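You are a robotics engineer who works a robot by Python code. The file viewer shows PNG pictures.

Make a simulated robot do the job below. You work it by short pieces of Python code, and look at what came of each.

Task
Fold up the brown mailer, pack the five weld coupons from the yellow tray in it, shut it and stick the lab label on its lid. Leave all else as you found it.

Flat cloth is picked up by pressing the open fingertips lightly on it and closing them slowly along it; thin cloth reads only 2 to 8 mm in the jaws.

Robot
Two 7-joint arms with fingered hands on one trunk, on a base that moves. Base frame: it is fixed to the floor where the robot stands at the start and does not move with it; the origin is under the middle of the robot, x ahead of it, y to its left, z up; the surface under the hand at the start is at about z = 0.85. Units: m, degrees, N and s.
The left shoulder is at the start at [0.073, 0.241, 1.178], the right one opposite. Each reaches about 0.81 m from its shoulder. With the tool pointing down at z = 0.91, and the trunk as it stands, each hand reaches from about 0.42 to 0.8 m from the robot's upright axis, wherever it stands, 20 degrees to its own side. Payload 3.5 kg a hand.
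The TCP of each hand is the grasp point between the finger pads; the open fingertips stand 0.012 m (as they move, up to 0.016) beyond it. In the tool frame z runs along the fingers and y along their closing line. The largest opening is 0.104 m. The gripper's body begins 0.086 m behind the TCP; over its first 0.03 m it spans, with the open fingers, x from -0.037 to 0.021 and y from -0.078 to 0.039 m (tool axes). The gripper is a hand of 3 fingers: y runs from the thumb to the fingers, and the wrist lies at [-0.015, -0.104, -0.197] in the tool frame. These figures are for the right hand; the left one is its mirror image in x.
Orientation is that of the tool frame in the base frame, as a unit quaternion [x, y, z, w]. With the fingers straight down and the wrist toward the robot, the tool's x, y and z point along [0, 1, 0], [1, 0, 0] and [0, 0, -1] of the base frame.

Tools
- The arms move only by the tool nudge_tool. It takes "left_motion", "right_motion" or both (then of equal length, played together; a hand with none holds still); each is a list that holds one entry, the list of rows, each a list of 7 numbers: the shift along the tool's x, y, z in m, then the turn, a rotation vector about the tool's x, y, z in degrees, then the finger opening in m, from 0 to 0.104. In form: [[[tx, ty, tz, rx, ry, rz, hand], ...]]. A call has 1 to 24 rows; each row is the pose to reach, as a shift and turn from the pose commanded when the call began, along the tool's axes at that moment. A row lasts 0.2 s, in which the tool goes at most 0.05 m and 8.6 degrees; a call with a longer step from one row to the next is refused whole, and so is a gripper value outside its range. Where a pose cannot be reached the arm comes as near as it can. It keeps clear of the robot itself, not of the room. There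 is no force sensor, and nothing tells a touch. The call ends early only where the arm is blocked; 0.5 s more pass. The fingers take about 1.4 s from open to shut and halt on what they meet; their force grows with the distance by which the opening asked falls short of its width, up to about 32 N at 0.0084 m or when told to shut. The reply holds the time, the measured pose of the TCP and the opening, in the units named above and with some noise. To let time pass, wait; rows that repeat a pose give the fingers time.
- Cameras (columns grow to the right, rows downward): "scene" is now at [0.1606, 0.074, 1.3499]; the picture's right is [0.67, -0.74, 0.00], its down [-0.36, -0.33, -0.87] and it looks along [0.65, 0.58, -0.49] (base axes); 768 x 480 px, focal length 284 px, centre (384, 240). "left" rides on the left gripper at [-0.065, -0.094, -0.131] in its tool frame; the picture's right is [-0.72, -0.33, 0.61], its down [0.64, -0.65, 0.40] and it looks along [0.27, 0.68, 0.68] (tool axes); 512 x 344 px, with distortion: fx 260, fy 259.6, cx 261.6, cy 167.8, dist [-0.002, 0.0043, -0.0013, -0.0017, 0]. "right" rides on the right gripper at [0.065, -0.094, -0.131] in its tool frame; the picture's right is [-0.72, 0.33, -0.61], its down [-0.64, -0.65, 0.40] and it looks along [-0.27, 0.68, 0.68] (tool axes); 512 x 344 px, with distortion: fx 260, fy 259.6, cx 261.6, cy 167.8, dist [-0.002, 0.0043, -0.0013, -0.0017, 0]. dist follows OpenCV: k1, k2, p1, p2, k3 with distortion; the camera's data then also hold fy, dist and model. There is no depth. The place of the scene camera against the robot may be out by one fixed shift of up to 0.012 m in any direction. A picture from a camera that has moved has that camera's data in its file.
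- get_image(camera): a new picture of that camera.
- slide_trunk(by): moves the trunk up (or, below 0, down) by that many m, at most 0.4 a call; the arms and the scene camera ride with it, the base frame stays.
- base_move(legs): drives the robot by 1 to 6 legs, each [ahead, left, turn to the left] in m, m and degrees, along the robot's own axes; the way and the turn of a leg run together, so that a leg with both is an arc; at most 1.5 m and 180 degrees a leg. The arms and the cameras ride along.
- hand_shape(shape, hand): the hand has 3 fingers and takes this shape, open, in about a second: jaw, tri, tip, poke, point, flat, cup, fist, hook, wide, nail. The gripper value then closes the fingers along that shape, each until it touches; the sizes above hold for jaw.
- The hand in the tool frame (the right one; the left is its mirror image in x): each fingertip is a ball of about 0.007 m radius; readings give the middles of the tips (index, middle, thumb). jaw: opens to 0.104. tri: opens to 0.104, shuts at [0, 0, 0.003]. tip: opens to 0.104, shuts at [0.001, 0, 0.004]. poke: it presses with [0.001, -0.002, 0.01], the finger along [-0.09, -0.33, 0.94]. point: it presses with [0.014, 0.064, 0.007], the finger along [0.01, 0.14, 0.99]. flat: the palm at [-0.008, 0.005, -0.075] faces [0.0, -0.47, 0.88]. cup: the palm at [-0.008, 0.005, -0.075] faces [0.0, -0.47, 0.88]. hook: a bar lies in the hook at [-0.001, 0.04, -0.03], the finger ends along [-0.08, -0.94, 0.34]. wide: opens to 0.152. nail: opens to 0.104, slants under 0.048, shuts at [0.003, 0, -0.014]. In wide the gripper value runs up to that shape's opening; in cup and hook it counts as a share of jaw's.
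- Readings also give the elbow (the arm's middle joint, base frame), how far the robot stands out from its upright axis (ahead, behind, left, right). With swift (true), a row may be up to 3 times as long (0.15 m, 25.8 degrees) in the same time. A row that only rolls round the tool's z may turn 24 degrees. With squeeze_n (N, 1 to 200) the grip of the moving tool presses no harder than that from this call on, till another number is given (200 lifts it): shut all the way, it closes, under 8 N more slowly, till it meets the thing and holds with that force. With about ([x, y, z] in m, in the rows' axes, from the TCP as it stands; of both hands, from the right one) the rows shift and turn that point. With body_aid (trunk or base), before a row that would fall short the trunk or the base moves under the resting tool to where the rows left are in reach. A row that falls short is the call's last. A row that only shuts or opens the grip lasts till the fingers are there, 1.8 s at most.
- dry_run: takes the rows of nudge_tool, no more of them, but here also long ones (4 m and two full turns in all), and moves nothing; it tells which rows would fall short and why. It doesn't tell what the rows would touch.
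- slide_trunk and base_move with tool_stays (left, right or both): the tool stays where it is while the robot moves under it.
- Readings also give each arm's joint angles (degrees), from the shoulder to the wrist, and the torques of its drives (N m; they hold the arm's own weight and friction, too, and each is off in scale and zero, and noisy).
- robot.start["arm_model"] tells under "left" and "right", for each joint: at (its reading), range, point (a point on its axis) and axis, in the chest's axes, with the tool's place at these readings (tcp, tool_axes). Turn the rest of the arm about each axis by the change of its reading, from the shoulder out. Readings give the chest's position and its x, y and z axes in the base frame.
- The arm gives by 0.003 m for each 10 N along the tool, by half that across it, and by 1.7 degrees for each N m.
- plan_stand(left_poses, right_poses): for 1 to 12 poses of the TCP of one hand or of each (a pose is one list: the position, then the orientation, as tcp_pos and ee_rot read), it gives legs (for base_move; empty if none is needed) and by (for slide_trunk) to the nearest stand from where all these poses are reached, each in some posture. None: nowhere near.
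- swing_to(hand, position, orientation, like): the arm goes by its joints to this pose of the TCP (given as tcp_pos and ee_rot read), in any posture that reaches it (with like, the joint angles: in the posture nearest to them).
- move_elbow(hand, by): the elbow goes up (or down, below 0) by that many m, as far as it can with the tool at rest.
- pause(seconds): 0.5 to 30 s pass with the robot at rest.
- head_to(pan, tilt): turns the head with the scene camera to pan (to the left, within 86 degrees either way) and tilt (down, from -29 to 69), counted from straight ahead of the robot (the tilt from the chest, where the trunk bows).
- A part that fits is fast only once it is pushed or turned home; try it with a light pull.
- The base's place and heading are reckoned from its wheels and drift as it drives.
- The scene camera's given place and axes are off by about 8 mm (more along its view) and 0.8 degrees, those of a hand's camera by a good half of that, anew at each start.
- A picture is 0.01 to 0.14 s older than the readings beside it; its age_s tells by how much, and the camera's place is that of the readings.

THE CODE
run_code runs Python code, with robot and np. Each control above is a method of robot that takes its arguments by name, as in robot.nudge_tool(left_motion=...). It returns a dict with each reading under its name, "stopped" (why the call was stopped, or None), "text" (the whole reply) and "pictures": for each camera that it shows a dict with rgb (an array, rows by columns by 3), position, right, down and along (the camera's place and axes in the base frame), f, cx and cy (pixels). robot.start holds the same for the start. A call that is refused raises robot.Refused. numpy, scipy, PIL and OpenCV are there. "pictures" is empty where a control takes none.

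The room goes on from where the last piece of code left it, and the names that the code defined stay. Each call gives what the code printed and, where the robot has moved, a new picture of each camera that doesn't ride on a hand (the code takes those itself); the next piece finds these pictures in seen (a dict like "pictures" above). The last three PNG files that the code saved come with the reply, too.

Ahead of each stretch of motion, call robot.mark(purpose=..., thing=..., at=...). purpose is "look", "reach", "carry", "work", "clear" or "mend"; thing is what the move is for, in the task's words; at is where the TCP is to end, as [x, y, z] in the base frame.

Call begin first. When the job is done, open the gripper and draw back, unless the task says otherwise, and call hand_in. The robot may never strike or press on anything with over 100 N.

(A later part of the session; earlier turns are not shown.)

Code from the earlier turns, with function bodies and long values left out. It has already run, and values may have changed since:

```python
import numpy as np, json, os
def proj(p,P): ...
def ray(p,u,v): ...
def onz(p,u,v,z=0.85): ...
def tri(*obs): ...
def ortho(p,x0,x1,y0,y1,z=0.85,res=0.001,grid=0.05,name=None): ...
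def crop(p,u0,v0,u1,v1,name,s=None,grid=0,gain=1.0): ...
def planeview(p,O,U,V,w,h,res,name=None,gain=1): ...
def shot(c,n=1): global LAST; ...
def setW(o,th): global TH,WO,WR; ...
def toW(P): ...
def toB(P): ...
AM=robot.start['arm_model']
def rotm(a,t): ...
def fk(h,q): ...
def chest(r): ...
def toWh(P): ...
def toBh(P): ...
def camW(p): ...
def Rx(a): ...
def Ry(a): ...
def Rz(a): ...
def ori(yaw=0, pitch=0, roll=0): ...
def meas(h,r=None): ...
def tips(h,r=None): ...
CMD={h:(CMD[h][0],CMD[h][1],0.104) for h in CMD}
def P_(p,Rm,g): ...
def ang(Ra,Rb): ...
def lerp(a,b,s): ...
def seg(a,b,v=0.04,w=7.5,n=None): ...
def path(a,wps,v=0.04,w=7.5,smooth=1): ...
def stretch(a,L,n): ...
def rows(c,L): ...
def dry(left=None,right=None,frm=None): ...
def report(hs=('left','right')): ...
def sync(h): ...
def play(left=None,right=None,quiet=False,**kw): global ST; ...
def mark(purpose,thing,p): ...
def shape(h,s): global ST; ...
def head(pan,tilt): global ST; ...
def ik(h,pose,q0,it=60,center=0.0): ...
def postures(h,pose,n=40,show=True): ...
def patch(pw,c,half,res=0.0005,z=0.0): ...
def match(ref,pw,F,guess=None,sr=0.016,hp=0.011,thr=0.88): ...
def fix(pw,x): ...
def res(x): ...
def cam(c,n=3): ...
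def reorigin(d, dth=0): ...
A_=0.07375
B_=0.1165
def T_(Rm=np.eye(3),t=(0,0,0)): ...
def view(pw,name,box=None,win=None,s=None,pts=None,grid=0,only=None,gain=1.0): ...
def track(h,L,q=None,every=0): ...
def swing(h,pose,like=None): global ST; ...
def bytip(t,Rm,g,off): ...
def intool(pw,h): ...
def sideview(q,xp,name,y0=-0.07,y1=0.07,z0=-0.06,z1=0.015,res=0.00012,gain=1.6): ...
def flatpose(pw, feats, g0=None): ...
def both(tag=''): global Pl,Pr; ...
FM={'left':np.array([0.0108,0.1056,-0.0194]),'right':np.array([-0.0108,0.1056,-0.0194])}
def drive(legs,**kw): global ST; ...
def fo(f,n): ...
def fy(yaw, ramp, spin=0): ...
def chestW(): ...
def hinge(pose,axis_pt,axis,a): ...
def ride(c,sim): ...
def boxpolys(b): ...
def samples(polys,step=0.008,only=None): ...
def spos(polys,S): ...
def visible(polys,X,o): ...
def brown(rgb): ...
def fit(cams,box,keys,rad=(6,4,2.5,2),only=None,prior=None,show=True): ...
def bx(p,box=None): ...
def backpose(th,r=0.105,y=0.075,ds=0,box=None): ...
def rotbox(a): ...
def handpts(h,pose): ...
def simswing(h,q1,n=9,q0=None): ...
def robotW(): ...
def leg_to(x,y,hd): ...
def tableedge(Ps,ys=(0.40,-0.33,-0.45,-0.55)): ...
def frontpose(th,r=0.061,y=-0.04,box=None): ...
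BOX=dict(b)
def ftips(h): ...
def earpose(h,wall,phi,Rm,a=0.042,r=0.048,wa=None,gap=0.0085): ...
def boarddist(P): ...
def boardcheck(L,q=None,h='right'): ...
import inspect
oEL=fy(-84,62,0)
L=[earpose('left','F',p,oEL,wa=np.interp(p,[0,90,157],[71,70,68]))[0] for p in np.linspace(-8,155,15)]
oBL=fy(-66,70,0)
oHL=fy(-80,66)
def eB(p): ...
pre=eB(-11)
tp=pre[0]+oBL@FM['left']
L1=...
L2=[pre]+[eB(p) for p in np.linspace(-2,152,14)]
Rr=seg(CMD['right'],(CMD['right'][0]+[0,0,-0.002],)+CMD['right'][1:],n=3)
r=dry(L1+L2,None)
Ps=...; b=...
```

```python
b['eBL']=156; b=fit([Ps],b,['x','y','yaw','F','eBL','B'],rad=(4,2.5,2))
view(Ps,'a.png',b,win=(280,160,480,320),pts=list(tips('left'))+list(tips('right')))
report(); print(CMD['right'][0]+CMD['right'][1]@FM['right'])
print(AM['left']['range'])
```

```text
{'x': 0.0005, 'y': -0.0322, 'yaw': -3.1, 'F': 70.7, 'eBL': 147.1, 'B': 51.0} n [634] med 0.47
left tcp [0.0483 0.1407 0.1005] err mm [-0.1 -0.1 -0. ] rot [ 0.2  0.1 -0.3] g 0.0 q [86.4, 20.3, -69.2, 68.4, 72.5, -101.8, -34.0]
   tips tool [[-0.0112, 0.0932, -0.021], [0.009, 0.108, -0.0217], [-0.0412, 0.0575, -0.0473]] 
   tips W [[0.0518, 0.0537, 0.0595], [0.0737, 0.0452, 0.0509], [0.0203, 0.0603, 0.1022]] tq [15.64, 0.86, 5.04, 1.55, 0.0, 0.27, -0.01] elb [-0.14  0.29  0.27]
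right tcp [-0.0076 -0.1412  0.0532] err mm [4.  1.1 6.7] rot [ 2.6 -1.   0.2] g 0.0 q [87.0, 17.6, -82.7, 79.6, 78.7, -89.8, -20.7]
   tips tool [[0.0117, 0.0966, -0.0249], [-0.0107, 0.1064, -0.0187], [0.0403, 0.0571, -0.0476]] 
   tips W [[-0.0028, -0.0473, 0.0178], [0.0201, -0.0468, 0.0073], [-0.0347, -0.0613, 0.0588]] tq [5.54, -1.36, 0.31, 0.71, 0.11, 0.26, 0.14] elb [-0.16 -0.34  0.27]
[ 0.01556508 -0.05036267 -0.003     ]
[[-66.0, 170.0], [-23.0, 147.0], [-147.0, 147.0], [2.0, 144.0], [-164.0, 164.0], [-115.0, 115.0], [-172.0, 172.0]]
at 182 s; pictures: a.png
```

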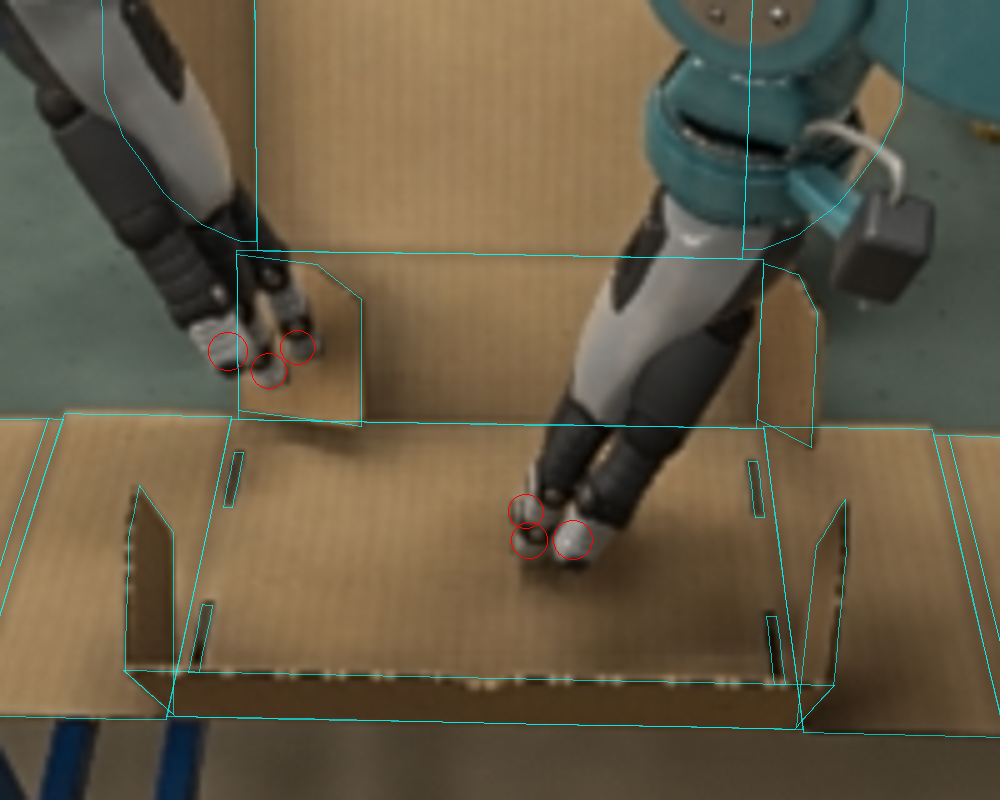

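```python
BOX.update({k:b[k] for k in('x','y','yaw','F','B')}); BOX['eBL']=81
def tiptouch(h,p0,n,Rm,gap=0.008,w=1.0):
    # flat hand: put the middle (w=1) / index (w=0) tip over p0, nearest tip at gap on the -n... side given by n
    T=ftips(h)[:2]@Rm.T; p=p0-((1-w)*T[0]+w*T[1]); p=p+n*(gap-((p+T-p0)@n).min()); return (p,Rm,0.104)
def sidepose(h,al,r,x,Rm):
    sy=1 if h=='left' else -1; t=np.radians(al); M=Rz(BOX['yaw'])
    p0=bx([x,sy*(B_+r*np.cos(t)),0.0008+r*np.sin(t)]); n=M@np.array([0,sy*np.sin(t),-np.cos(t)])
    return tiptouch(h,p0,n,Rm)
def fwpose(h,th,a,y,Rm):
    t=np.radians(th); M=Rz(BOX['yaw'])
    return tiptouch(h,bx([-A_-a*np.cos(t),y,0.0008+a*np.sin(t)]),M@np.array([-np.sin(t),0,-np.cos(t)]),Rm)
oF=fy(-50,18,0); oS=fy(-42,0,0)
La=[earpose('left','B',p,oHL,a=0.04,r=0.05,wa=51)[0] for p in np.linspace(136,64,7)]
Lb=path(La[-1],[bytip([0.0,0.135,0.05],fy(-72,52),0.104,FM['left']),bytip([-0.10,0.135,0.055],fy(-62,34),0.104,FM['left']),bytip([-0.135,0.075,0.055],fy(-54,22),0.104,FM['left']),fwpose('left',58,0.06,0.035,oF)],v=0.04,w=8)
Lb+=[fwpose('left',t,0.06,0.03,oF) for t in(67,75,83,90,90.5)]
Lc=[fwpose('left',80,0.06,0.03,oF)]
Lc+=path(Lc[-1],[bytip([-0.122,0.04,0.048],oF,0.104,FM['left']),bytip([-0.105,0.13,-0.005],fy(-44,4),0.104,FM['left']),bytip([-0.085,0.15,-0.02],oS,0.104,FM['left']),sidepose('left',-10,0.058,-0.059,oS)],v=0.03)
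def SL(al): return sidepose('left',al,0.058,np.interp(al,[0,25,80],[-0.059,-0.057,-0.025]),fy(np.interp(al,[0,90],[-42,-60]),np.interp(al,[10,90],[0,22])))
Ld=[SL(a) for a in np.linspace(-3,91,12)]
for ps in [La[-1]]+Lb+Lc+Ld: print(np.round(ps[0]+ftips('left')@ps[1].T,3).tolist())
track('left',La+Lb+Lc+Ld,every=5); r=dry(La+Lb+Lc+Ld,None); print(np.round(boxpolys(BOX)['oL'],3)); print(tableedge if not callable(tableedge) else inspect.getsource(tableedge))
```

```text
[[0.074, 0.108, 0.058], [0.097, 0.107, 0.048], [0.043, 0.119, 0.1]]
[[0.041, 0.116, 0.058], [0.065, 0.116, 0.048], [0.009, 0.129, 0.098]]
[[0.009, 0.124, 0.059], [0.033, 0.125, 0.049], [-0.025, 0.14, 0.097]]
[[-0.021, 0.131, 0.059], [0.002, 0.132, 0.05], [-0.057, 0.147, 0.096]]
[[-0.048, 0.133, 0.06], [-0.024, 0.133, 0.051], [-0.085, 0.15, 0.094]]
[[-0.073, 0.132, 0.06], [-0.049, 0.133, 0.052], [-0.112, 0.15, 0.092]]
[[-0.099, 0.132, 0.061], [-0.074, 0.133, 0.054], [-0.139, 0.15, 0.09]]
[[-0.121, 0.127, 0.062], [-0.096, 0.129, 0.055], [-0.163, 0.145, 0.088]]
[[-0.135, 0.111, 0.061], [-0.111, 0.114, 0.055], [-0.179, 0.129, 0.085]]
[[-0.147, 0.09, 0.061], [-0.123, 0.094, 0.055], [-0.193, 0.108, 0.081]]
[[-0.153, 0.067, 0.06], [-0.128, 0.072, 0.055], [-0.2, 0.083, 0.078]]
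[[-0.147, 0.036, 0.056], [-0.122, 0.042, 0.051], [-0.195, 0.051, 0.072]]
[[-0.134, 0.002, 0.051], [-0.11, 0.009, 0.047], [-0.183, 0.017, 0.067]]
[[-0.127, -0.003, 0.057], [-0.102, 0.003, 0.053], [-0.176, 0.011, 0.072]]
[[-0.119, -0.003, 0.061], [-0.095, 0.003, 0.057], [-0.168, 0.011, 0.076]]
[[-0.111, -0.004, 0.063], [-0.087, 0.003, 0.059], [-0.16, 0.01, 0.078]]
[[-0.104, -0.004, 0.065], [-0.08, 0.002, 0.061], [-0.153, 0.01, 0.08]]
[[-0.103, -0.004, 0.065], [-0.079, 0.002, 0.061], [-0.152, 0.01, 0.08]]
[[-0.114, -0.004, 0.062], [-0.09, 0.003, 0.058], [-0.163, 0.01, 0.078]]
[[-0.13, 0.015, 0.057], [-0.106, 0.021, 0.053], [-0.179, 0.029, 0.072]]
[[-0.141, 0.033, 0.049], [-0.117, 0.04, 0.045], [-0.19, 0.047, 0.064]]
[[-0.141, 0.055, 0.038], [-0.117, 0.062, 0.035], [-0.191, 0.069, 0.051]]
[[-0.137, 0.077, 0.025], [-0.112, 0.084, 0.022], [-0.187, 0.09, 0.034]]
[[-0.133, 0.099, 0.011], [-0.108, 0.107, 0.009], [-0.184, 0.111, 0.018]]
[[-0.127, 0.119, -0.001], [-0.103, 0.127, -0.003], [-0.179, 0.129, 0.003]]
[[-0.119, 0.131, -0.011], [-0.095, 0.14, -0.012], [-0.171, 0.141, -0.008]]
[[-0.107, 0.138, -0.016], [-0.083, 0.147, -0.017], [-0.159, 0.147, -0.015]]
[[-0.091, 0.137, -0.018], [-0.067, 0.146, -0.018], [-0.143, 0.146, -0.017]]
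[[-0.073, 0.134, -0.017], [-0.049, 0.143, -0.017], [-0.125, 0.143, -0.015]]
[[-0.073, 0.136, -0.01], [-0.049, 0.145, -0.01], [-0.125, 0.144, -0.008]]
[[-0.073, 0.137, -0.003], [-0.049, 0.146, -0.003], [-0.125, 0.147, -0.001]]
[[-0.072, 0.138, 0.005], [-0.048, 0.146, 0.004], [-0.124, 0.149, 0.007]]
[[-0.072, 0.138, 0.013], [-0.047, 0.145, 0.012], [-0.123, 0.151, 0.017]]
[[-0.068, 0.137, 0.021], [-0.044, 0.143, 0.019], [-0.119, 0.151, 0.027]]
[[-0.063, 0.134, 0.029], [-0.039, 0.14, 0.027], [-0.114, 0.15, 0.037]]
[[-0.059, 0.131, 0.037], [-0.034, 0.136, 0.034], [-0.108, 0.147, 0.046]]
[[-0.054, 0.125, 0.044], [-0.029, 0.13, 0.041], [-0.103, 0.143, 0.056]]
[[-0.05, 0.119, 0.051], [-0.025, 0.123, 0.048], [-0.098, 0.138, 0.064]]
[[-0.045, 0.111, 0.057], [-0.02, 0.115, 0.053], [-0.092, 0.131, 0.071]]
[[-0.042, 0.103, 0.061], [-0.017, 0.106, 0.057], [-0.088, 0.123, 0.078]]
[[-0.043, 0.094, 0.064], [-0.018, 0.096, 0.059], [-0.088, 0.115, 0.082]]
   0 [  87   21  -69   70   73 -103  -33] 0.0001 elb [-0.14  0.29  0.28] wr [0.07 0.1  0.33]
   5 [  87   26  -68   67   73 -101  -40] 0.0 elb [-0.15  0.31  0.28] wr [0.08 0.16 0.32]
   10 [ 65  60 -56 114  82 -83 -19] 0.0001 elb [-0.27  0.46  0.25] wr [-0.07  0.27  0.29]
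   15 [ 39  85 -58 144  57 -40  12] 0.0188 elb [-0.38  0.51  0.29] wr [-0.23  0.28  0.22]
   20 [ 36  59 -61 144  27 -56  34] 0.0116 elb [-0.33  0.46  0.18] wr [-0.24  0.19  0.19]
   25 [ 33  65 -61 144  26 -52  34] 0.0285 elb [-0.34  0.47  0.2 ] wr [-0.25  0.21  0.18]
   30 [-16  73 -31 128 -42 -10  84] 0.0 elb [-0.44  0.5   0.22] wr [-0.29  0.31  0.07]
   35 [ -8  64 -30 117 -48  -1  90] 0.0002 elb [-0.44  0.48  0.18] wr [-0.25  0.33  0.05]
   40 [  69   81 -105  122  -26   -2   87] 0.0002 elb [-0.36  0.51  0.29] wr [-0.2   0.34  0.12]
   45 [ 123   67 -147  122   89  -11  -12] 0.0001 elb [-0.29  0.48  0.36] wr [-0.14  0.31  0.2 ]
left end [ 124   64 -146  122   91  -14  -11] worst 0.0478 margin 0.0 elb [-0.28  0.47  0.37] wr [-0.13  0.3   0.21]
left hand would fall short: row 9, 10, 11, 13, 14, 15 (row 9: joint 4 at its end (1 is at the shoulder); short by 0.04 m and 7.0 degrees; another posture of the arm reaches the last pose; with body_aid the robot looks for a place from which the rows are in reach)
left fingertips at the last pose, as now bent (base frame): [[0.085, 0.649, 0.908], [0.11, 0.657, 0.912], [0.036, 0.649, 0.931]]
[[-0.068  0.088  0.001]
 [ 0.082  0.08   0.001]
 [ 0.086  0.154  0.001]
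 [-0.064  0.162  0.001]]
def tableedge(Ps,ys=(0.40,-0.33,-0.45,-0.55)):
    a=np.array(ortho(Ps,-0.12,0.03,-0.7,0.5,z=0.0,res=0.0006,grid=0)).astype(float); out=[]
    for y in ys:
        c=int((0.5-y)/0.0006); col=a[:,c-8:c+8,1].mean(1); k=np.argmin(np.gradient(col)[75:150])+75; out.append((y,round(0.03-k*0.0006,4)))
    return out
at 182 s; pictures: scene
```

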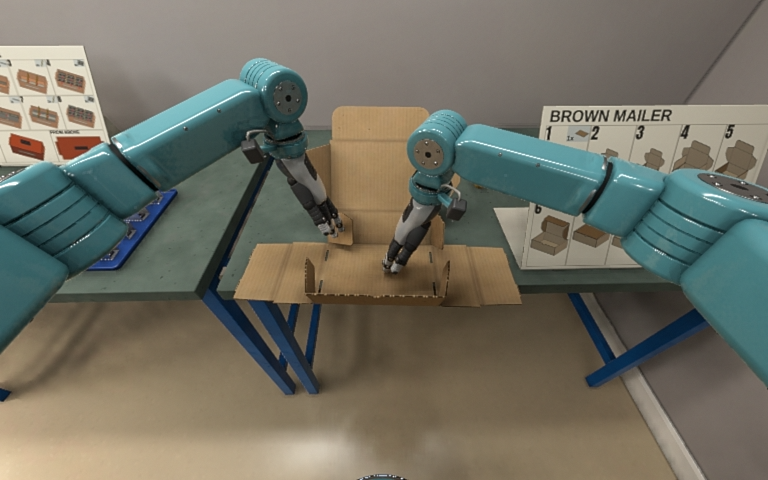

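```python
def build(oF,yS,rS,sS,yE,rE,sE):
    oS=fy(yS,rS,sS)
    Lb=path(La[-1],[bytip([0.0,0.135,0.05],lerp((np.zeros(3),oHL,0),(np.zeros(3),oF,0),0.4)[1],0.104,FM['left']),bytip([-0.10,0.13,0.05],lerp((np.zeros(3),oHL,0),(np.zeros(3),oF,0),0.8)[1],0.104,FM['left']),bytip([-0.128,0.075,0.05],oF,0.104,FM['left']),fwpose('left',58,0.058,0.04,oF)],v=0.04,w=8)
    Lb+=[fwpose('left',t,0.058,0.035,oF) for t in(67,75,83,90,90.5)]
    Lc=[fwpose('left',80,0.058,0.035,oF)]
    Lc+=path(Lc[-1],[bytip([-0.118,0.05,0.045],lerp((np.zeros(3),oF,0),(np.zeros(3),oS,0),0.25)[1],0.104,FM['left']),bytip([-0.10,0.13,-0.005],lerp((np.zeros(3),oF,0),(np.zeros(3),oS,0),0.8)[1],0.104,FM['left']),bytip([-0.082,0.15,-0.024],oS,0.104,FM['left']),sidepose('left',-14,0.058,-0.059,oS)],v=0.035,w=8)
    SL=lambda al: sidepose('left',al,0.058,np.interp(al,[0,25,80],[-0.059,-0.057,-0.025]),fy(np.interp(al,[0,90],[yS,yE]),np.interp(al,[10,90],[rS,rE]),np.interp(al,[10,90],[sS,sE])))
    return Lb,Lc,[SL(a) for a in np.linspace(-5,91,12)],SL
for args in [(fy(-80,40),-66,5,0,-75,30,0),(fy(-76,30),-62,5,0,-72,30,0),(fy(-80,40),-66,5,-30,-75,30,0),(fy(-80,35),-70,3,0,-78,30,0)]:
    Lb,Lc,Ld,SL=build(*args); print(args[1:],len(Lb),len(Lc))
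    track('left',La+Lb+Lc+Ld,every=7); r=dry(La+Lb+Lc+Ld,None)
print(tableedge(Ps,(0.25,-0.33,-0.45)))
```

```text
(-66, 5, 0, -75, 30, 0) 15 10
   0 [  87   21  -69   70   73 -103  -33] 0.0001 elb [-0.14  0.29  0.28] wr [0.07 0.1  0.33]
   7 [  82   34  -66   78   75 -100  -38] 0.0001 elb [-0.17  0.35  0.27] wr [0.06 0.19 0.31]
   14 [ 57  66 -56 132  82 -73 -18] 0.0 elb [-0.3   0.47  0.24] wr [-0.15  0.24  0.27]
   21 [ 64  48 -59 122  78 -80 -12] 0.0 elb [-0.23  0.42  0.22] wr [-0.1   0.17  0.28]
   28 [ 24  79 -54 115 122 -24 -77] 0.0 elb [-0.38  0.5   0.25] wr [-0.19  0.36  0.11]
   35 [ 30  74 -52 104 131 -33 -83] 0.0 elb [-0.36  0.5   0.23] wr [-0.14  0.39  0.11]
   42 [ 59  65 -60 110  96 -58 -39] 0.0 elb [-0.3   0.47  0.24] wr [-0.07  0.31  0.23]
left end [ 62  63 -61 110  93 -62 -35] worst 0.0002 margin 11.7 elb [-0.28  0.47  0.24] wr [-0.07  0.29  0.24]
every row is in reach
left fingertips at the last pose, as now bent (base frame): [[0.085, 0.652, 0.91], [0.111, 0.653, 0.911], [0.04, 0.662, 0.938]]
(-62, 5, 0, -72, 30, 0) 15 8
   0 [  87   21  -69   70   73 -103  -33] 0.0001 elb [-0.14  0.29  0.28] wr [0.07 0.1  0.33]
   7 [ 82  35 -65  79  76 -99 -37] 0.0001 elb [-0.17  0.36  0.26] wr [0.05 0.19 0.31]
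   14 [ 47  73 -55 133  83 -55 -23] 0.0 elb [-0.34  0.49  0.25] wr [-0.17  0.27  0.24]
   21 [ 55  55 -57 126  76 -65 -13] 0.0 elb [-0.27  0.44  0.21] wr [-0.12  0.21  0.24]
   28 [  10   73  -43  108  144  -22 -100] 0.0 elb [-0.4   0.5   0.22] wr [-0.2   0.38  0.06]
   35 [ 39  76 -58 111 115 -32 -62] 0.0 elb [-0.36  0.5   0.25] wr [-0.14  0.37  0.15]
left end [ 61  64 -61 113  91 -60 -30] worst 0.0002 margin 10.8 elb [-0.29  0.47  0.25] wr [-0.08  0.29  0.24]
every row is in reach
left fingertips at the last pose, as now bent (base frame): [[0.085, 0.65, 0.91], [0.111, 0.653, 0.911], [0.039, 0.658, 0.938]]
(-66, 5, -30, -75, 30, 0) 15 11
   0 [  87   21  -69   70   73 -103  -33] 0.0001 elb [-0.14  0.29  0.28] wr [0.07 0.1  0.33]
   7 [  82   34  -66   78   75 -100  -38] 0.0001 elb [-0.17  0.35  0.27] wr [0.06 0.19 0.31]
   14 [ 57  66 -56 132  82 -73 -18] 0.0 elb [-0.3   0.47  0.24] wr [-0.15  0.24  0.27]
   21 [ 64  48 -59 122  78 -80 -12] 0.0 elb [-0.23  0.42  0.22] wr [-0.1   0.17  0.28]
   28 [ 24  74 -50 108 130 -41 -63] 0.0001 elb [-0.37  0.5   0.23] wr [-0.16  0.38  0.1 ]
   35 [ 27  66 -49  92 138 -51 -68] 0.0 elb [-0.36  0.48  0.2 ] wr [-0.12  0.4   0.07]
   42 [ 53  66 -55 108 100 -58 -39] 0.0 elb [-0.31  0.48  0.24] wr [-0.07  0.32  0.22]
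left end [ 59  62 -57 110  92 -63 -35] worst 0.0002 margin 11.7 elb [-0.29  0.47  0.24] wr [-0.07  0.29  0.24]
every row is in reach
left fingertips at the last pose, as now bent (base frame): [[0.085, 0.652, 0.91], [0.111, 0.653, 0.911], [0.04, 0.662, 0.938]]
(-70, 3, 0, -78, 30, 0) 15 9
   0 [  87   21  -69   70   73 -103  -33] 0.0001 elb [-0.14  0.29  0.28] wr [0.07 0.1  0.33]
   7 [ 82  34 -66  79  75 -99 -38] 0.0001 elb [-0.17  0.35  0.26] wr [0.06 0.19 0.31]
   14 [ 53  69 -55 131  84 -65 -23] 0.0 elb [-0.32  0.48  0.25] wr [-0.15  0.26  0.25]
   21 [ 60  51 -58 123  79 -73 -16] 0.0 elb [-0.25  0.43  0.21] wr [-0.11  0.19  0.26]
   28 [ 17  73 -47 104 138 -33 -98] 0.0001 elb [-0.38  0.49  0.22] wr [-0.17  0.39  0.07]
   35 [ 34  72 -52 102 127 -41 -80] 0.0 elb [-0.35  0.49  0.23] wr [-0.12  0.39  0.12]
   42 [ 62  62 -60 107  95 -64 -40] 0.0 elb [-0.28  0.46  0.24] wr [-0.06  0.29  0.24]
left end [ 62  62 -60 107  95 -64 -40] worst 0.0002 margin 11.7 elb [-0.28  0.46  0.24] wr [-0.06  0.29  0.24]
every row is in reach
left fingertips at the last pose, as now bent (base frame): [[0.084, 0.653, 0.91], [0.111, 0.653, 0.911], [0.04, 0.665, 0.938]]
[(0.25, np.float64(-0.0348)), (-0.33, np.float64(-0.039)), (-0.45, np.float64(-0.0402))]
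at 182 s; pictures: scene
```

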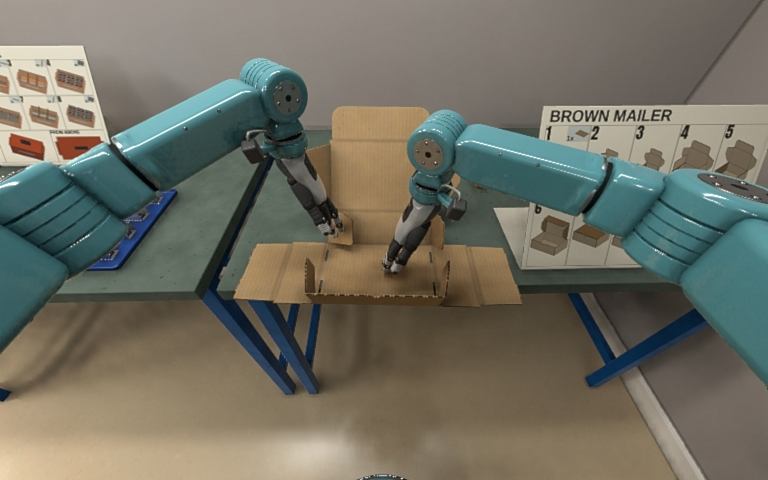

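```python
oF=fy(-78,35); Lb,Lc,Ld,SL=build(oF,-62,5,0,-72,30,0)
r=dry(La+Lb+Lc,None)
if 'every row' in r['text']:
    mark("work","front wall of the brown mailer",Lb[-1][0])
    play(left=La+Lb,quiet=True)
    Ps=cam('scene'); b=dict(BOX); b.update(F=90); b=fit([Ps],b,['x','y','yaw','F','eBL','B'],rad=(8,6,4,2.5,2))
    view(Ps,'b.png',b,win=(200,100,600,400),pts=list(tips('left')))
    BOX.update({k:b[k] for k in('x','y','yaw','eBL','B')})
    Lb,Lc,Ld,SL=build(oF,-62,5,0,-72,30,0)
    Lc=[(p+[0,0,-0.004*(i>=len(Lc)-3)],m,g) for i,(p,m,g) in enumerate(Lc)]
    mark("reach","left side wall of the brown mailer",Lc[-1][0])
    play(left=Lc)
    Ps=cam('scene'); b=dict(BOX); b.update(F=80); b=fit([Ps],b,['x','y','yaw','F','eBL','B','oL'],rad=(8,6,4,2.5,2))
    view(Ps,'a.png',b,win=(200,100,600,400),pts=list(tips('left')))
    Pl=cam('left'); view(Pl,'c.png',b,pts=list(tips('left')))
```

```text
every row is in reach
left fingertips at the last pose, as now bent (base frame): [[0.039, 0.679, 0.823], [0.063, 0.688, 0.831], [-0.014, 0.684, 0.834]]
{'x': 0.0005, 'y': -0.0317, 'yaw': -3.0, 'F': 87.4, 'eBL': 78.0, 'B': 50.2} n [543] med 0.48
left tcp [-0.1013  0.2172 -0.0867] err mm [-0.1  1.3 -1.3] rot [ 0.1  0.  -0.5] g 0.0 q [17.8, 68.2, -47.1, 101.3, 137.0, -25.9, -94.2]
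   tips tool [[-0.0111, 0.0931, -0.0201], [0.0103, 0.1063, -0.0204], [-0.0412, 0.0575, -0.0473]] 
   tips W [[-0.0753, 0.1431, -0.0318], [-0.0507, 0.1423, -0.0264], [-0.122, 0.1677, -0.0207]] tq [4.8, 9.22, 4.42, 2.6, 0.18, -0.02, 0.09] elb [-0.38  0.48  0.2 ]
{'x': 0.0005, 'y': -0.0319, 'yaw': -3.0, 'F': 80.6, 'eBL': 78.7, 'B': 50.3, 'oL': 0.8} n [629] med 0.44
at 189 s; pictures: scene, b.png, a.png, c.png
```

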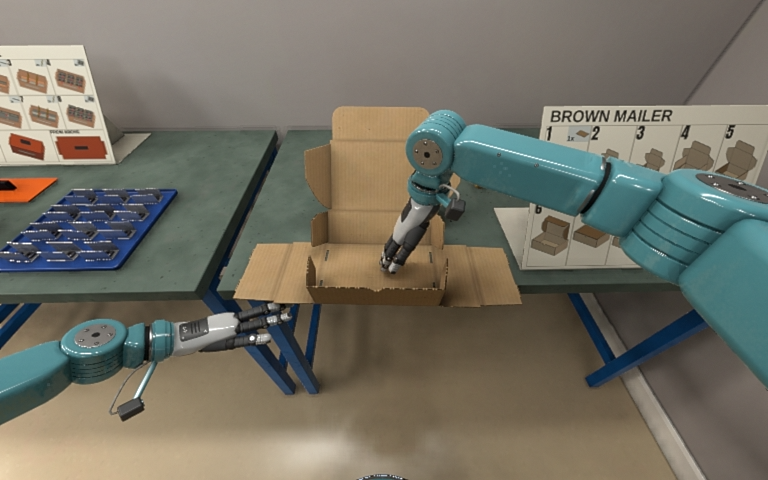

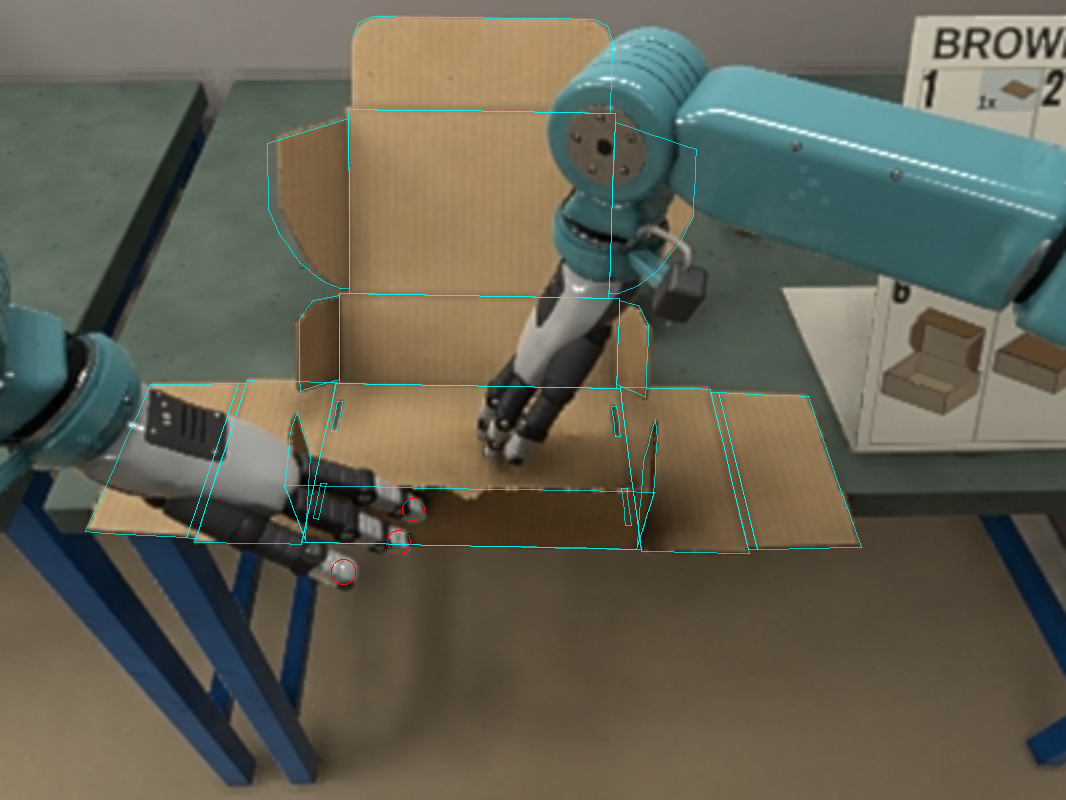

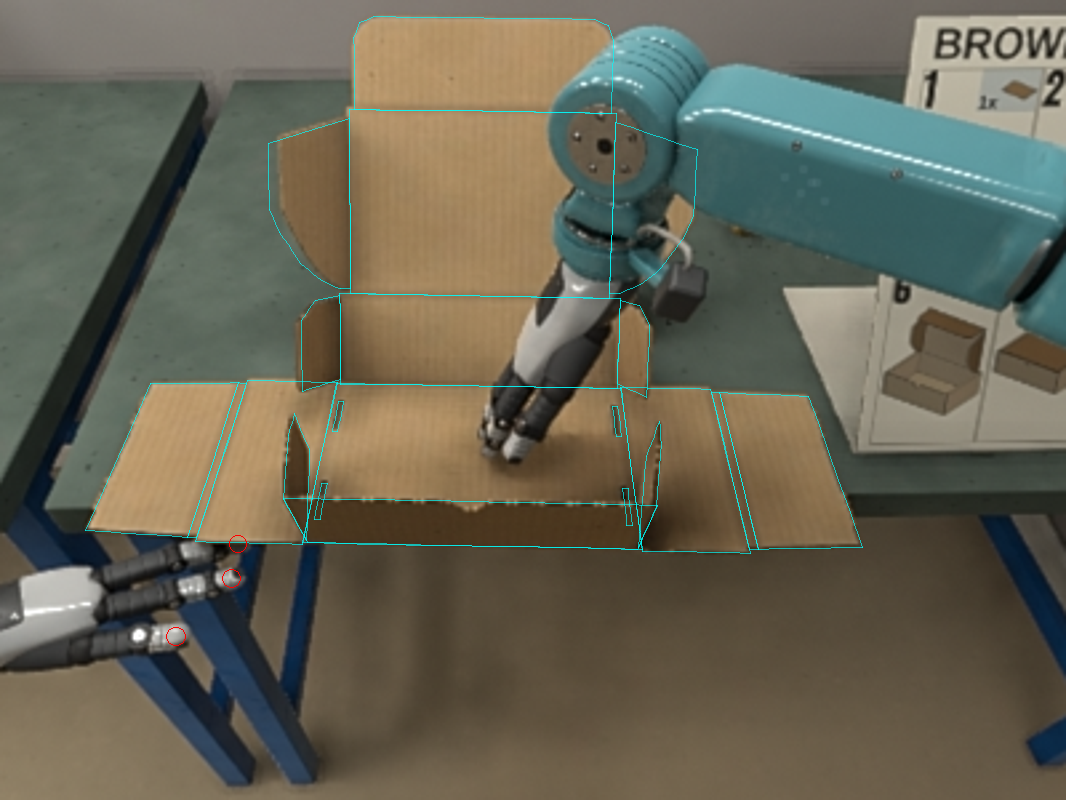

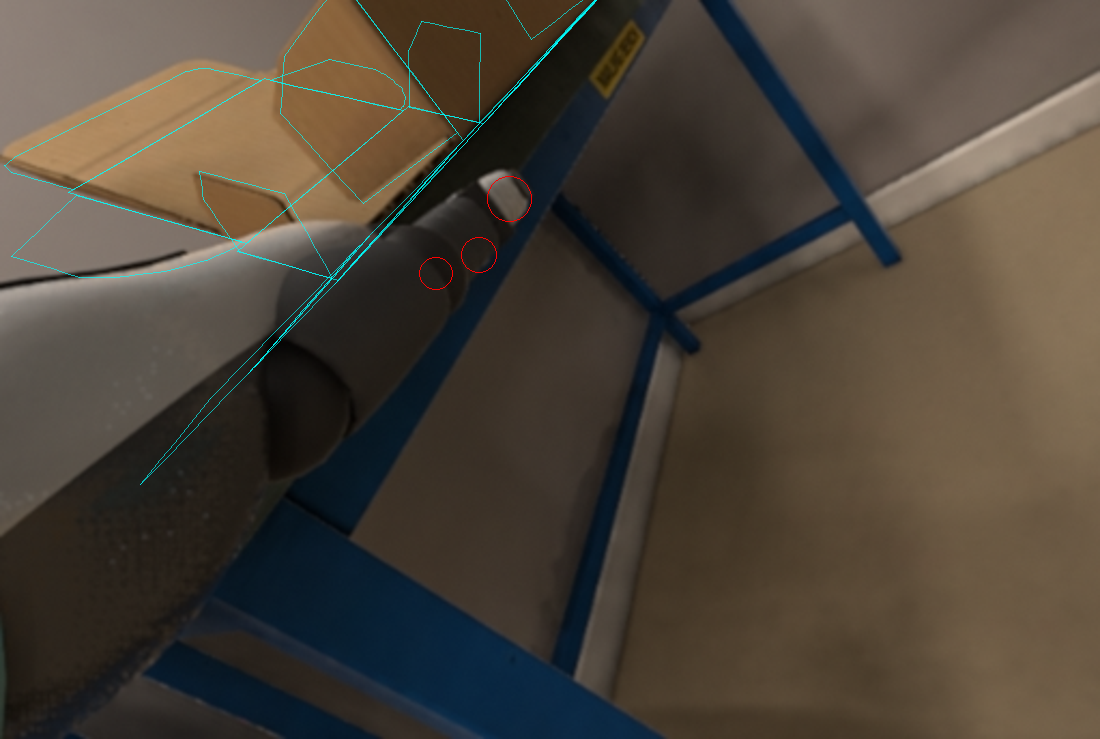

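```python
b['dL']=30; b['lid']=4; b=fit([Ps,Pl],b,['B','lid','dL','eBL'],rad=(10,8,6,4,2.5))
BOX.update({k:b[k] for k in('x','y','yaw','F','eBL','B','lid','dL')})
Lb,Lc,Ld,SL=build(oF,-62,5,0,-72,30,0)
Ld=[SL(a) for a in np.r_[-11,np.linspace(-4,91,13)]]
r=dry(Ld,None)
if 'every row' in r['text']:
    mark("work","left side wall of the brown mailer",Ld[-1][0])
    play(left=Ld)
    Ps=cam('scene'); Pl=cam('left'); b=dict(BOX); b.update(oL=90,eFL=90,eBL=90); b=fit([Ps],b,['x','y','yaw','F','oL','sL','B'],rad=(8,6,4,2.5,2))
    view(Ps,'a.png',b,win=(200,100,600,400),pts=list(tips('left')))
    view(Pl,'c.png',b,pts=list(tips('left')))
```

```text
{'B': 49.5, 'lid': 3.3, 'dL': 48.9, 'eBL': 77.4} n [687, 368] med 0.5
every row is in reach
left fingertips at the last pose, as now bent (base frame): [[0.084, 0.651, 0.91], [0.11, 0.655, 0.909], [0.039, 0.658, 0.938]]
left tcp [-0.0624  0.1918  0.0434] err mm [-1.   1.2  0.4] rot [ 0.  -0.1  0.1] g 0.0 q [58.5, 63.4, -57.2, 112.7, 89.6, -61.7, -29.8]
   tips tool [[-0.0111, 0.0929, -0.0187], [0.0117, 0.1062, -0.0192], [-0.0412, 0.0575, -0.0473]] 
   tips W [[-0.0439, 0.0996, 0.059], [-0.0181, 0.094, 0.0591], [-0.0832, 0.1229, 0.0887]] tq [9.64, 3.26, 5.71, 2.21, 0.49, 0.88, 0.06] elb [-0.29  0.47  0.24]
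{'x': -0.0002, 'y': -0.0347, 'yaw': -2.7, 'F': 78.8, 'oL': 94.9, 'sL': -5.7, 'B': 47.8} n [632] med 0.46
at 192 s; pictures: scene, a.png, c.png
```

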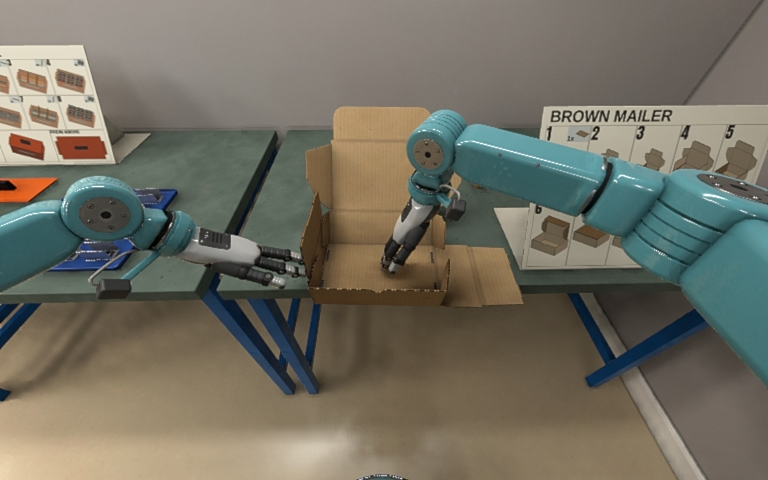

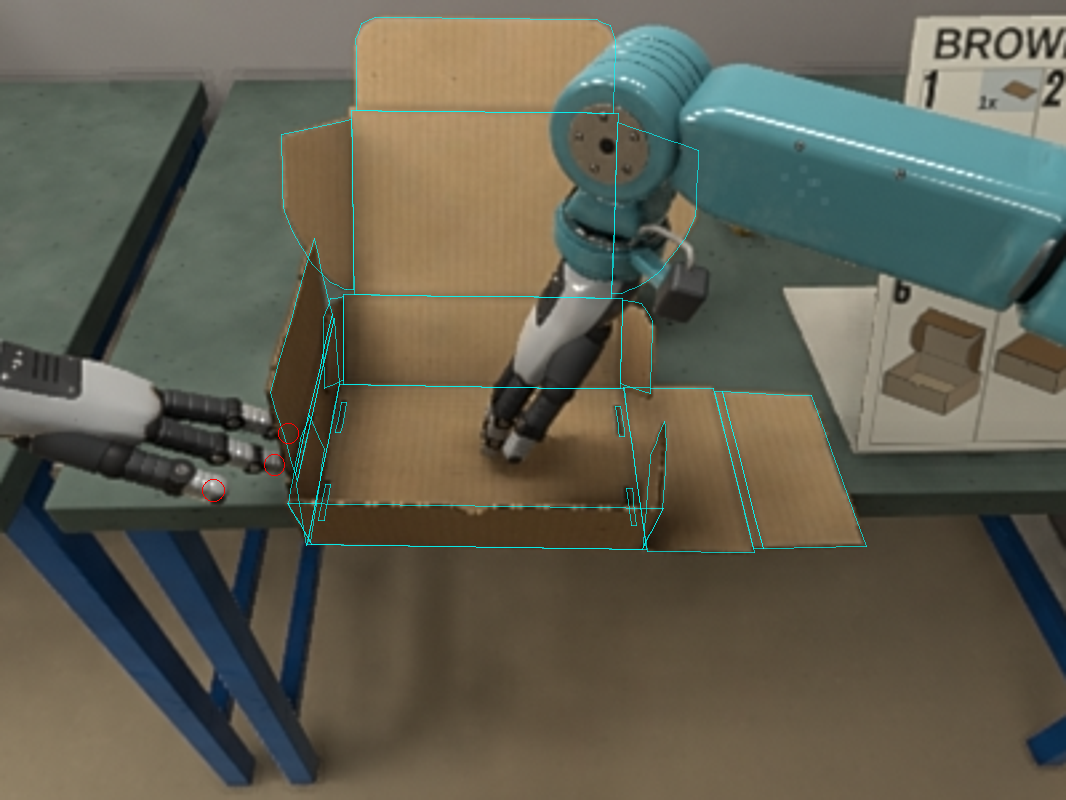

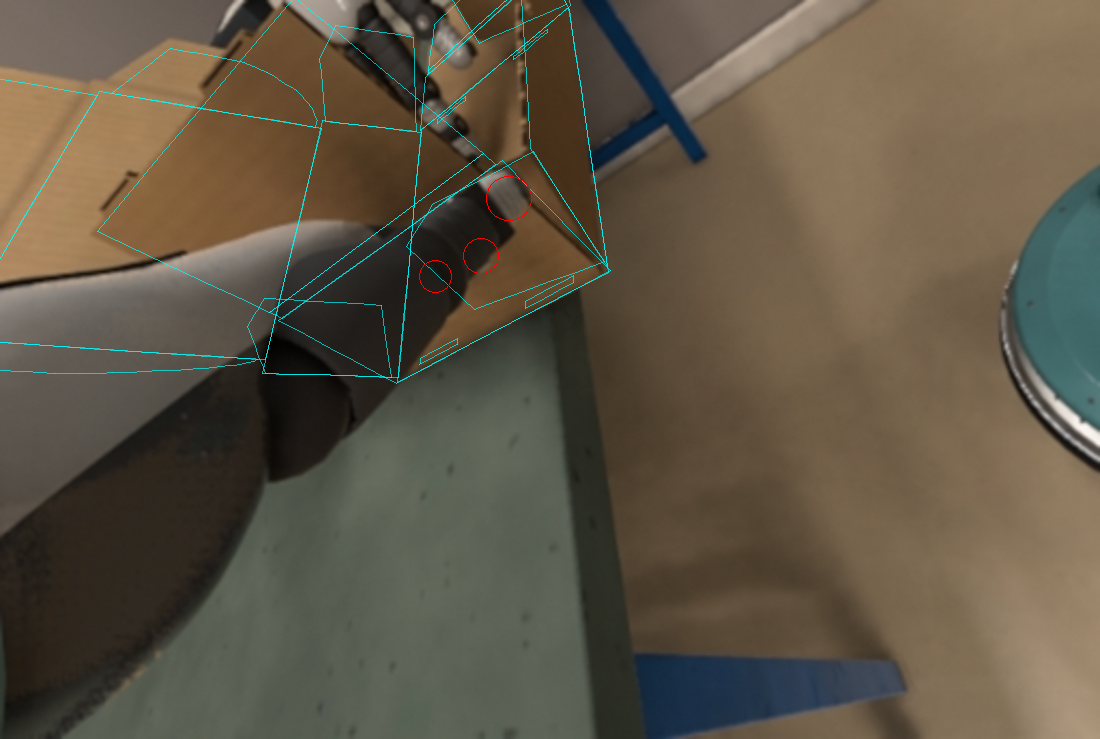

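```python
BOX.update({k:b[k] for k in('x','y','yaw','F','B')}); BOX.update(oL=91,eFL=90,eBL=90)
def uh(h,u,z,x=0.0,box=None):
    sy=1 if h=='left' else -1; return bx([x,sy*(B_-u),z],box)
def innerpt(th,d=0.045,al=91.5,gap=0.008):
    # (u,h) of a tip ball that touches the inner wall, th = strip + inner crease, shared equally
    a=np.radians(al); p=np.array([-np.cos(a),np.sin(a)])*0.0735+[0,0.0008]
    a1=a+np.radians(th/2); p=p+0.0065*np.array([-np.cos(a1),np.sin(a1)])
    a2=a+np.radians(th); n=np.array([-np.sin(a2),-np.cos(a2)])
    return p+d*np.array([-np.cos(a2),np.sin(a2)]),n
def prefold(h,th,Rm,d=0.045,x=-0.012):
    p,n=innerpt(th,d); sy=1 if h=='left' else -1
    return tiptouch(h,uh(h,p[0],p[1],x),Rz(BOX['yaw'])@np.array([0,-sy*n[0],n[1]]),Rm)
oP=fy(-78,14)
L1=seg(CMD['left'],prefold('left',-5,oP),n=3)+[prefold('left',t,oP) for t in np.linspace(6,58,6)]
L2=path(L1[-1],[prefold('left',35,oP),(prefold('left',10,oP)[0]+[0,0.012,0.02],oP,0.104)],v=0.016)
for ps in L1+L2: print(np.round(ps[0]+ftips('left')@ps[1].T,3).tolist())
track('left',L1+L2); r=dry(L1+L2,None)
if 'every row' in r['text']:
    mark("work","left inner wall of the brown mailer",L1[-1][0])
    play(left=L1,quiet=True)
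    Ps=cam('scene'); Pl=cam('left'); b=dict(BOX); b.update(sL=28,iL=28,eBL=100); b=fit([Ps,Pl],b,['x','y','yaw','F','oL','iL','B'],rad=(8,6,4,2.5,2))
    view(Ps,'b.png',b,win=(240,130,520,340),pts=list(tips('left')))
    play(left=L2)
    Ps=cam('scene'); Pl=cam('left'); b.update(oL=82,sL=22,iL=22); b=fit([Ps,Pl],b,['x','y','yaw','F','oL','iL','B'],rad=(10,8,6,4,2.5,2))
    view(Ps,'a.png',b,win=(240,130,520,340),pts=list(tips('left')))
    view(Pl,'c.png',b,pts=list(tips('left')))
```

```text
[[-0.039, 0.095, 0.086], [-0.014, 0.091, 0.081], [-0.077, 0.126, 0.107]]
[[-0.035, 0.096, 0.108], [-0.01, 0.091, 0.103], [-0.072, 0.129, 0.124]]
[[-0.031, 0.097, 0.128], [-0.006, 0.091, 0.125], [-0.068, 0.134, 0.141]]
[[-0.031, 0.088, 0.13], [-0.007, 0.082, 0.126], [-0.068, 0.124, 0.142]]
[[-0.032, 0.079, 0.129], [-0.007, 0.073, 0.126], [-0.069, 0.115, 0.141]]
[[-0.032, 0.07, 0.127], [-0.008, 0.064, 0.124], [-0.069, 0.107, 0.139]]
[[-0.032, 0.062, 0.124], [-0.008, 0.056, 0.121], [-0.069, 0.099, 0.136]]
[[-0.033, 0.055, 0.119], [-0.008, 0.049, 0.116], [-0.07, 0.091, 0.131]]
[[-0.033, 0.048, 0.113], [-0.009, 0.042, 0.11], [-0.07, 0.085, 0.125]]
[[-0.033, 0.056, 0.119], [-0.008, 0.05, 0.115], [-0.07, 0.093, 0.131]]
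[[-0.032, 0.065, 0.125], [-0.008, 0.059, 0.122], [-0.069, 0.101, 0.137]]
[[-0.032, 0.075, 0.133], [-0.008, 0.069, 0.13], [-0.069, 0.111, 0.145]]
[[-0.032, 0.086, 0.141], [-0.007, 0.08, 0.138], [-0.069, 0.122, 0.153]]
[[-0.031, 0.097, 0.15], [-0.007, 0.09, 0.146], [-0.068, 0.133, 0.162]]
left end [ 57  64 -49 105 112 -60 -51] worst 0.0002 margin 34.0 elb [-0.3   0.47  0.24] wr [-0.05  0.33  0.27]
every row is in reach
left fingertips at the last pose, as now bent (base frame): [[0.095, 0.656, 0.992], [0.121, 0.657, 0.996], [0.048, 0.673, 1.011]]
{'x': 0.0013, 'y': -0.0348, 'yaw': -2.8, 'F': 78.4, 'oL': 95.6, 'iL': 17.1, 'B': 48.1} n [567, 272] med 0.53
left tcp [-0.0375  0.1844  0.101 ] err mm [ 0.5  0.4 -0.7] rot [-0.2 -0.4 -0.2] g 0.0 q [57.5, 64.3, -49.4, 105.0, 112.0, -60.0, -51.0]
   tips tool [[-0.0111, 0.0931, -0.0215], [0.0103, 0.1039, -0.0179], [-0.0403, 0.0569, -0.0473]] 
   tips W [[-0.0312, 0.0991, 0.1449], [-0.0079, 0.0923, 0.1442], [-0.0683, 0.1337, 0.1607]] tq [9.75, 4.97, 5.72, 1.18, 0.45, 0.4, 0.12] elb [-0.29  0.47  0.24]
{'x': 0.0002, 'y': -0.0346, 'yaw': -3.0, 'F': 77.5, 'oL': 71.5, 'iL': 45.7, 'B': 48.5} n [561, 261] med 0.44
at 196 s; pictures: scene, b.png, a.png, c.png
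```

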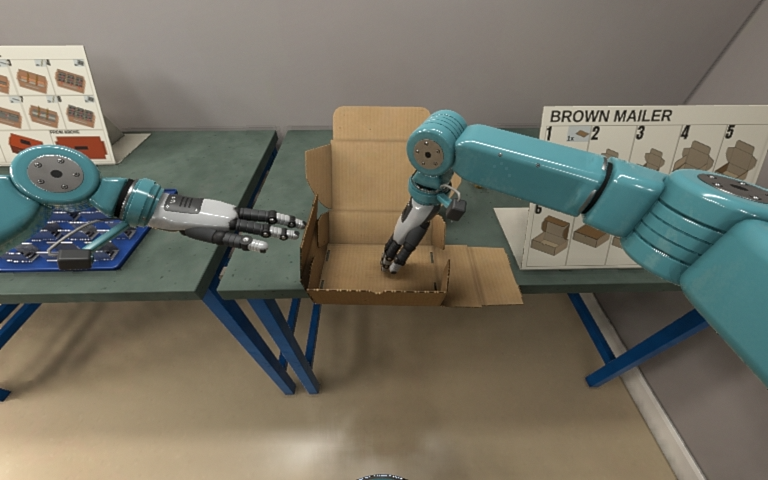

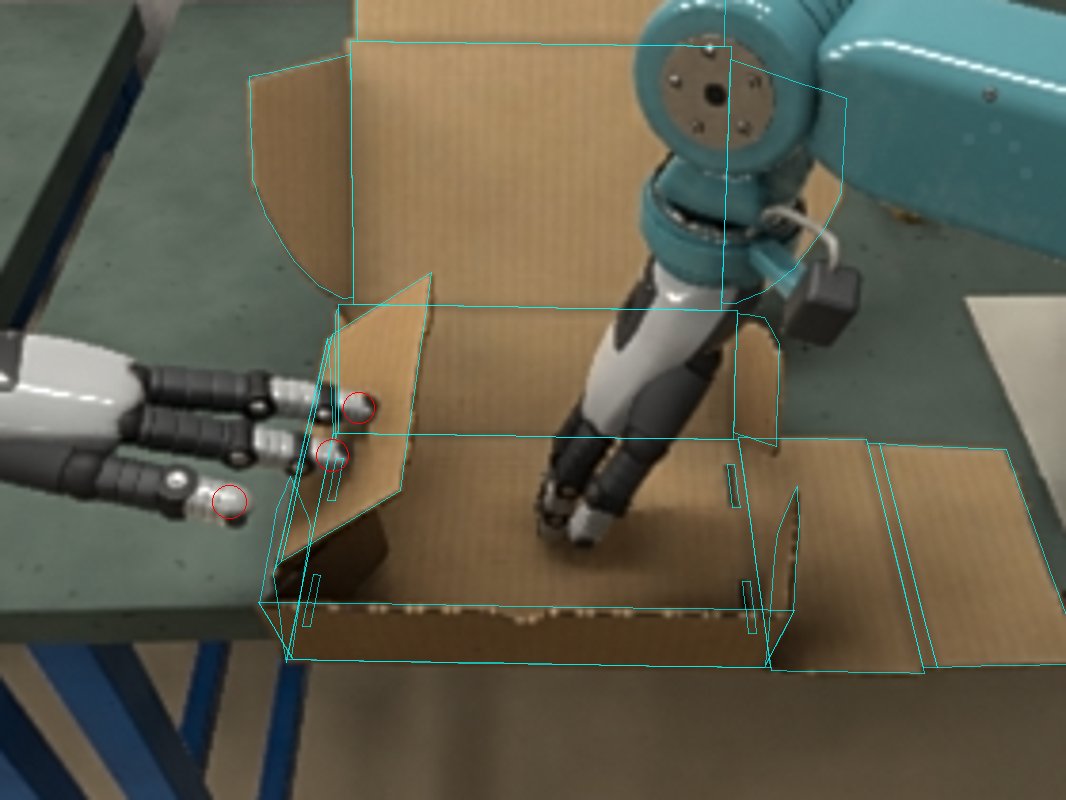

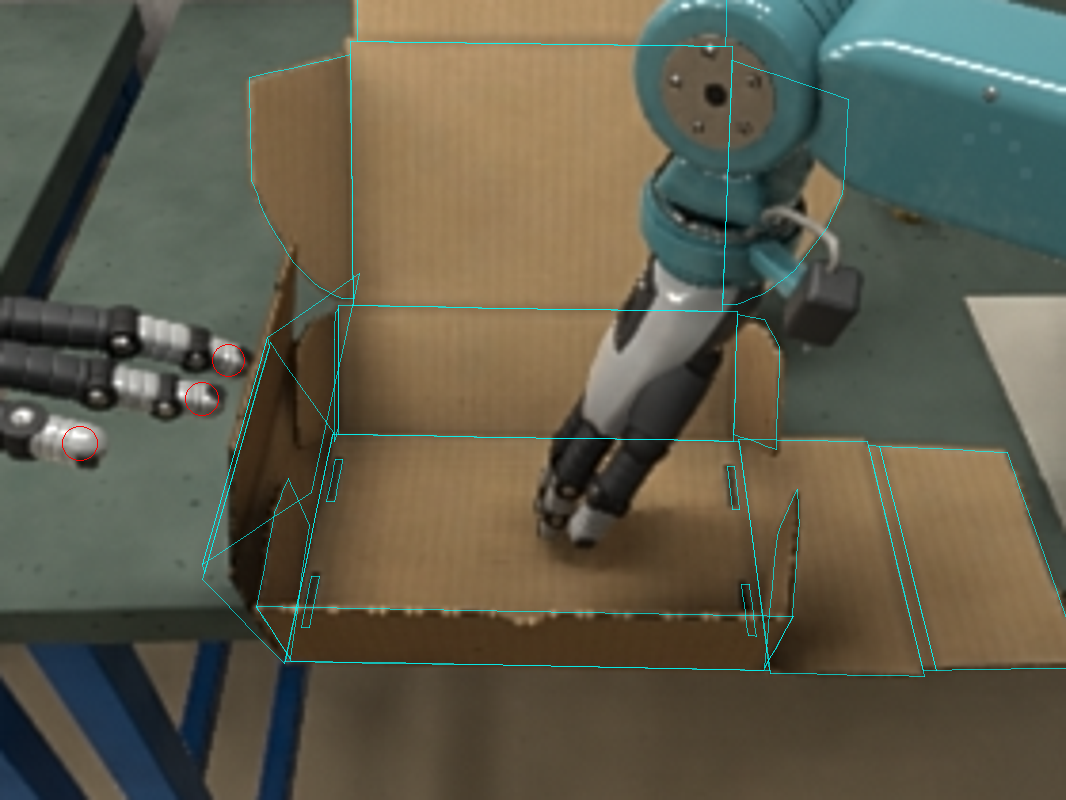

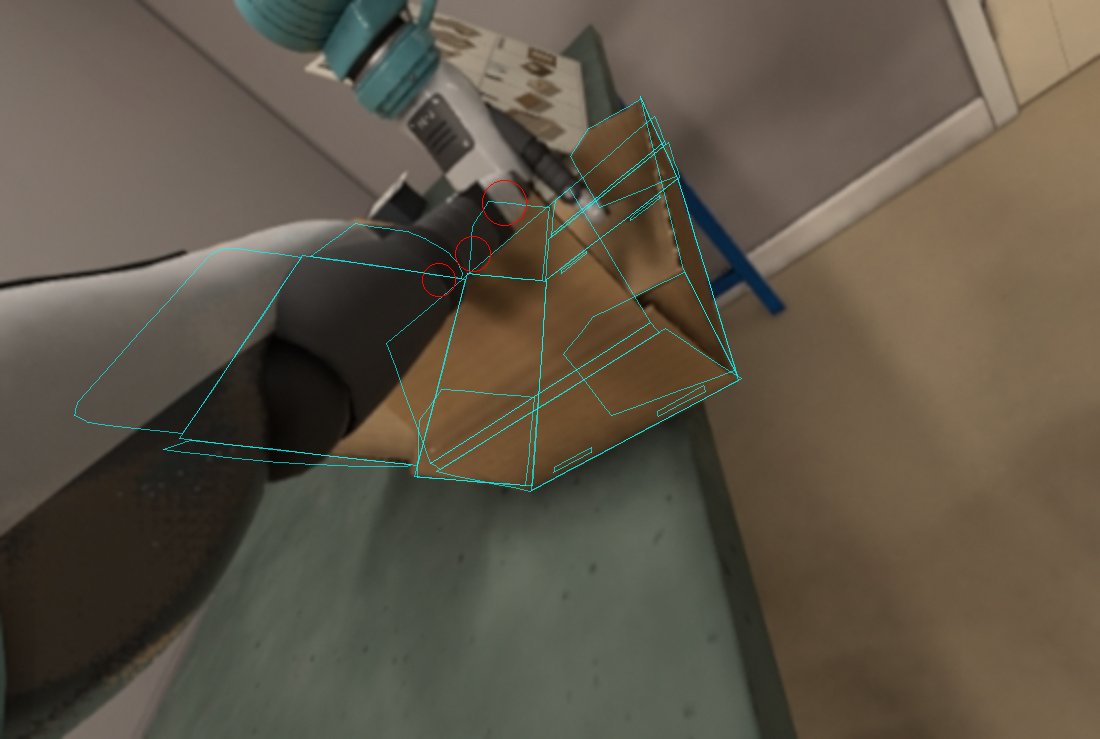

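```python
Pr=cam('right')
b=dict(BOX); b.update(oL=80,sL=6,iL=6,eFL=85,eBL=82); b=fit([Ps,Pl],b,['x','y','yaw','F','oL','iL','B','eFL','eBL'],rad=(6,4,2.5,2))
view(Ps,'a.png',b,win=(270,130,420,320))
view(Ps,'b.png',None,win=(270,130,420,320))
view(Pl,'c.png',b,win=(130,80,380,280))
```

```text
{'x': 0.0004, 'y': -0.0345, 'yaw': -3.0, 'F': 77.4, 'oL': 73.2, 'iL': 32.3, 'B': 48.6, 'eFL': 91.7, 'eBL': 84.5} n [606, 266] med 0.45
at 196 s; pictures: a.png, b.png, c.png
```

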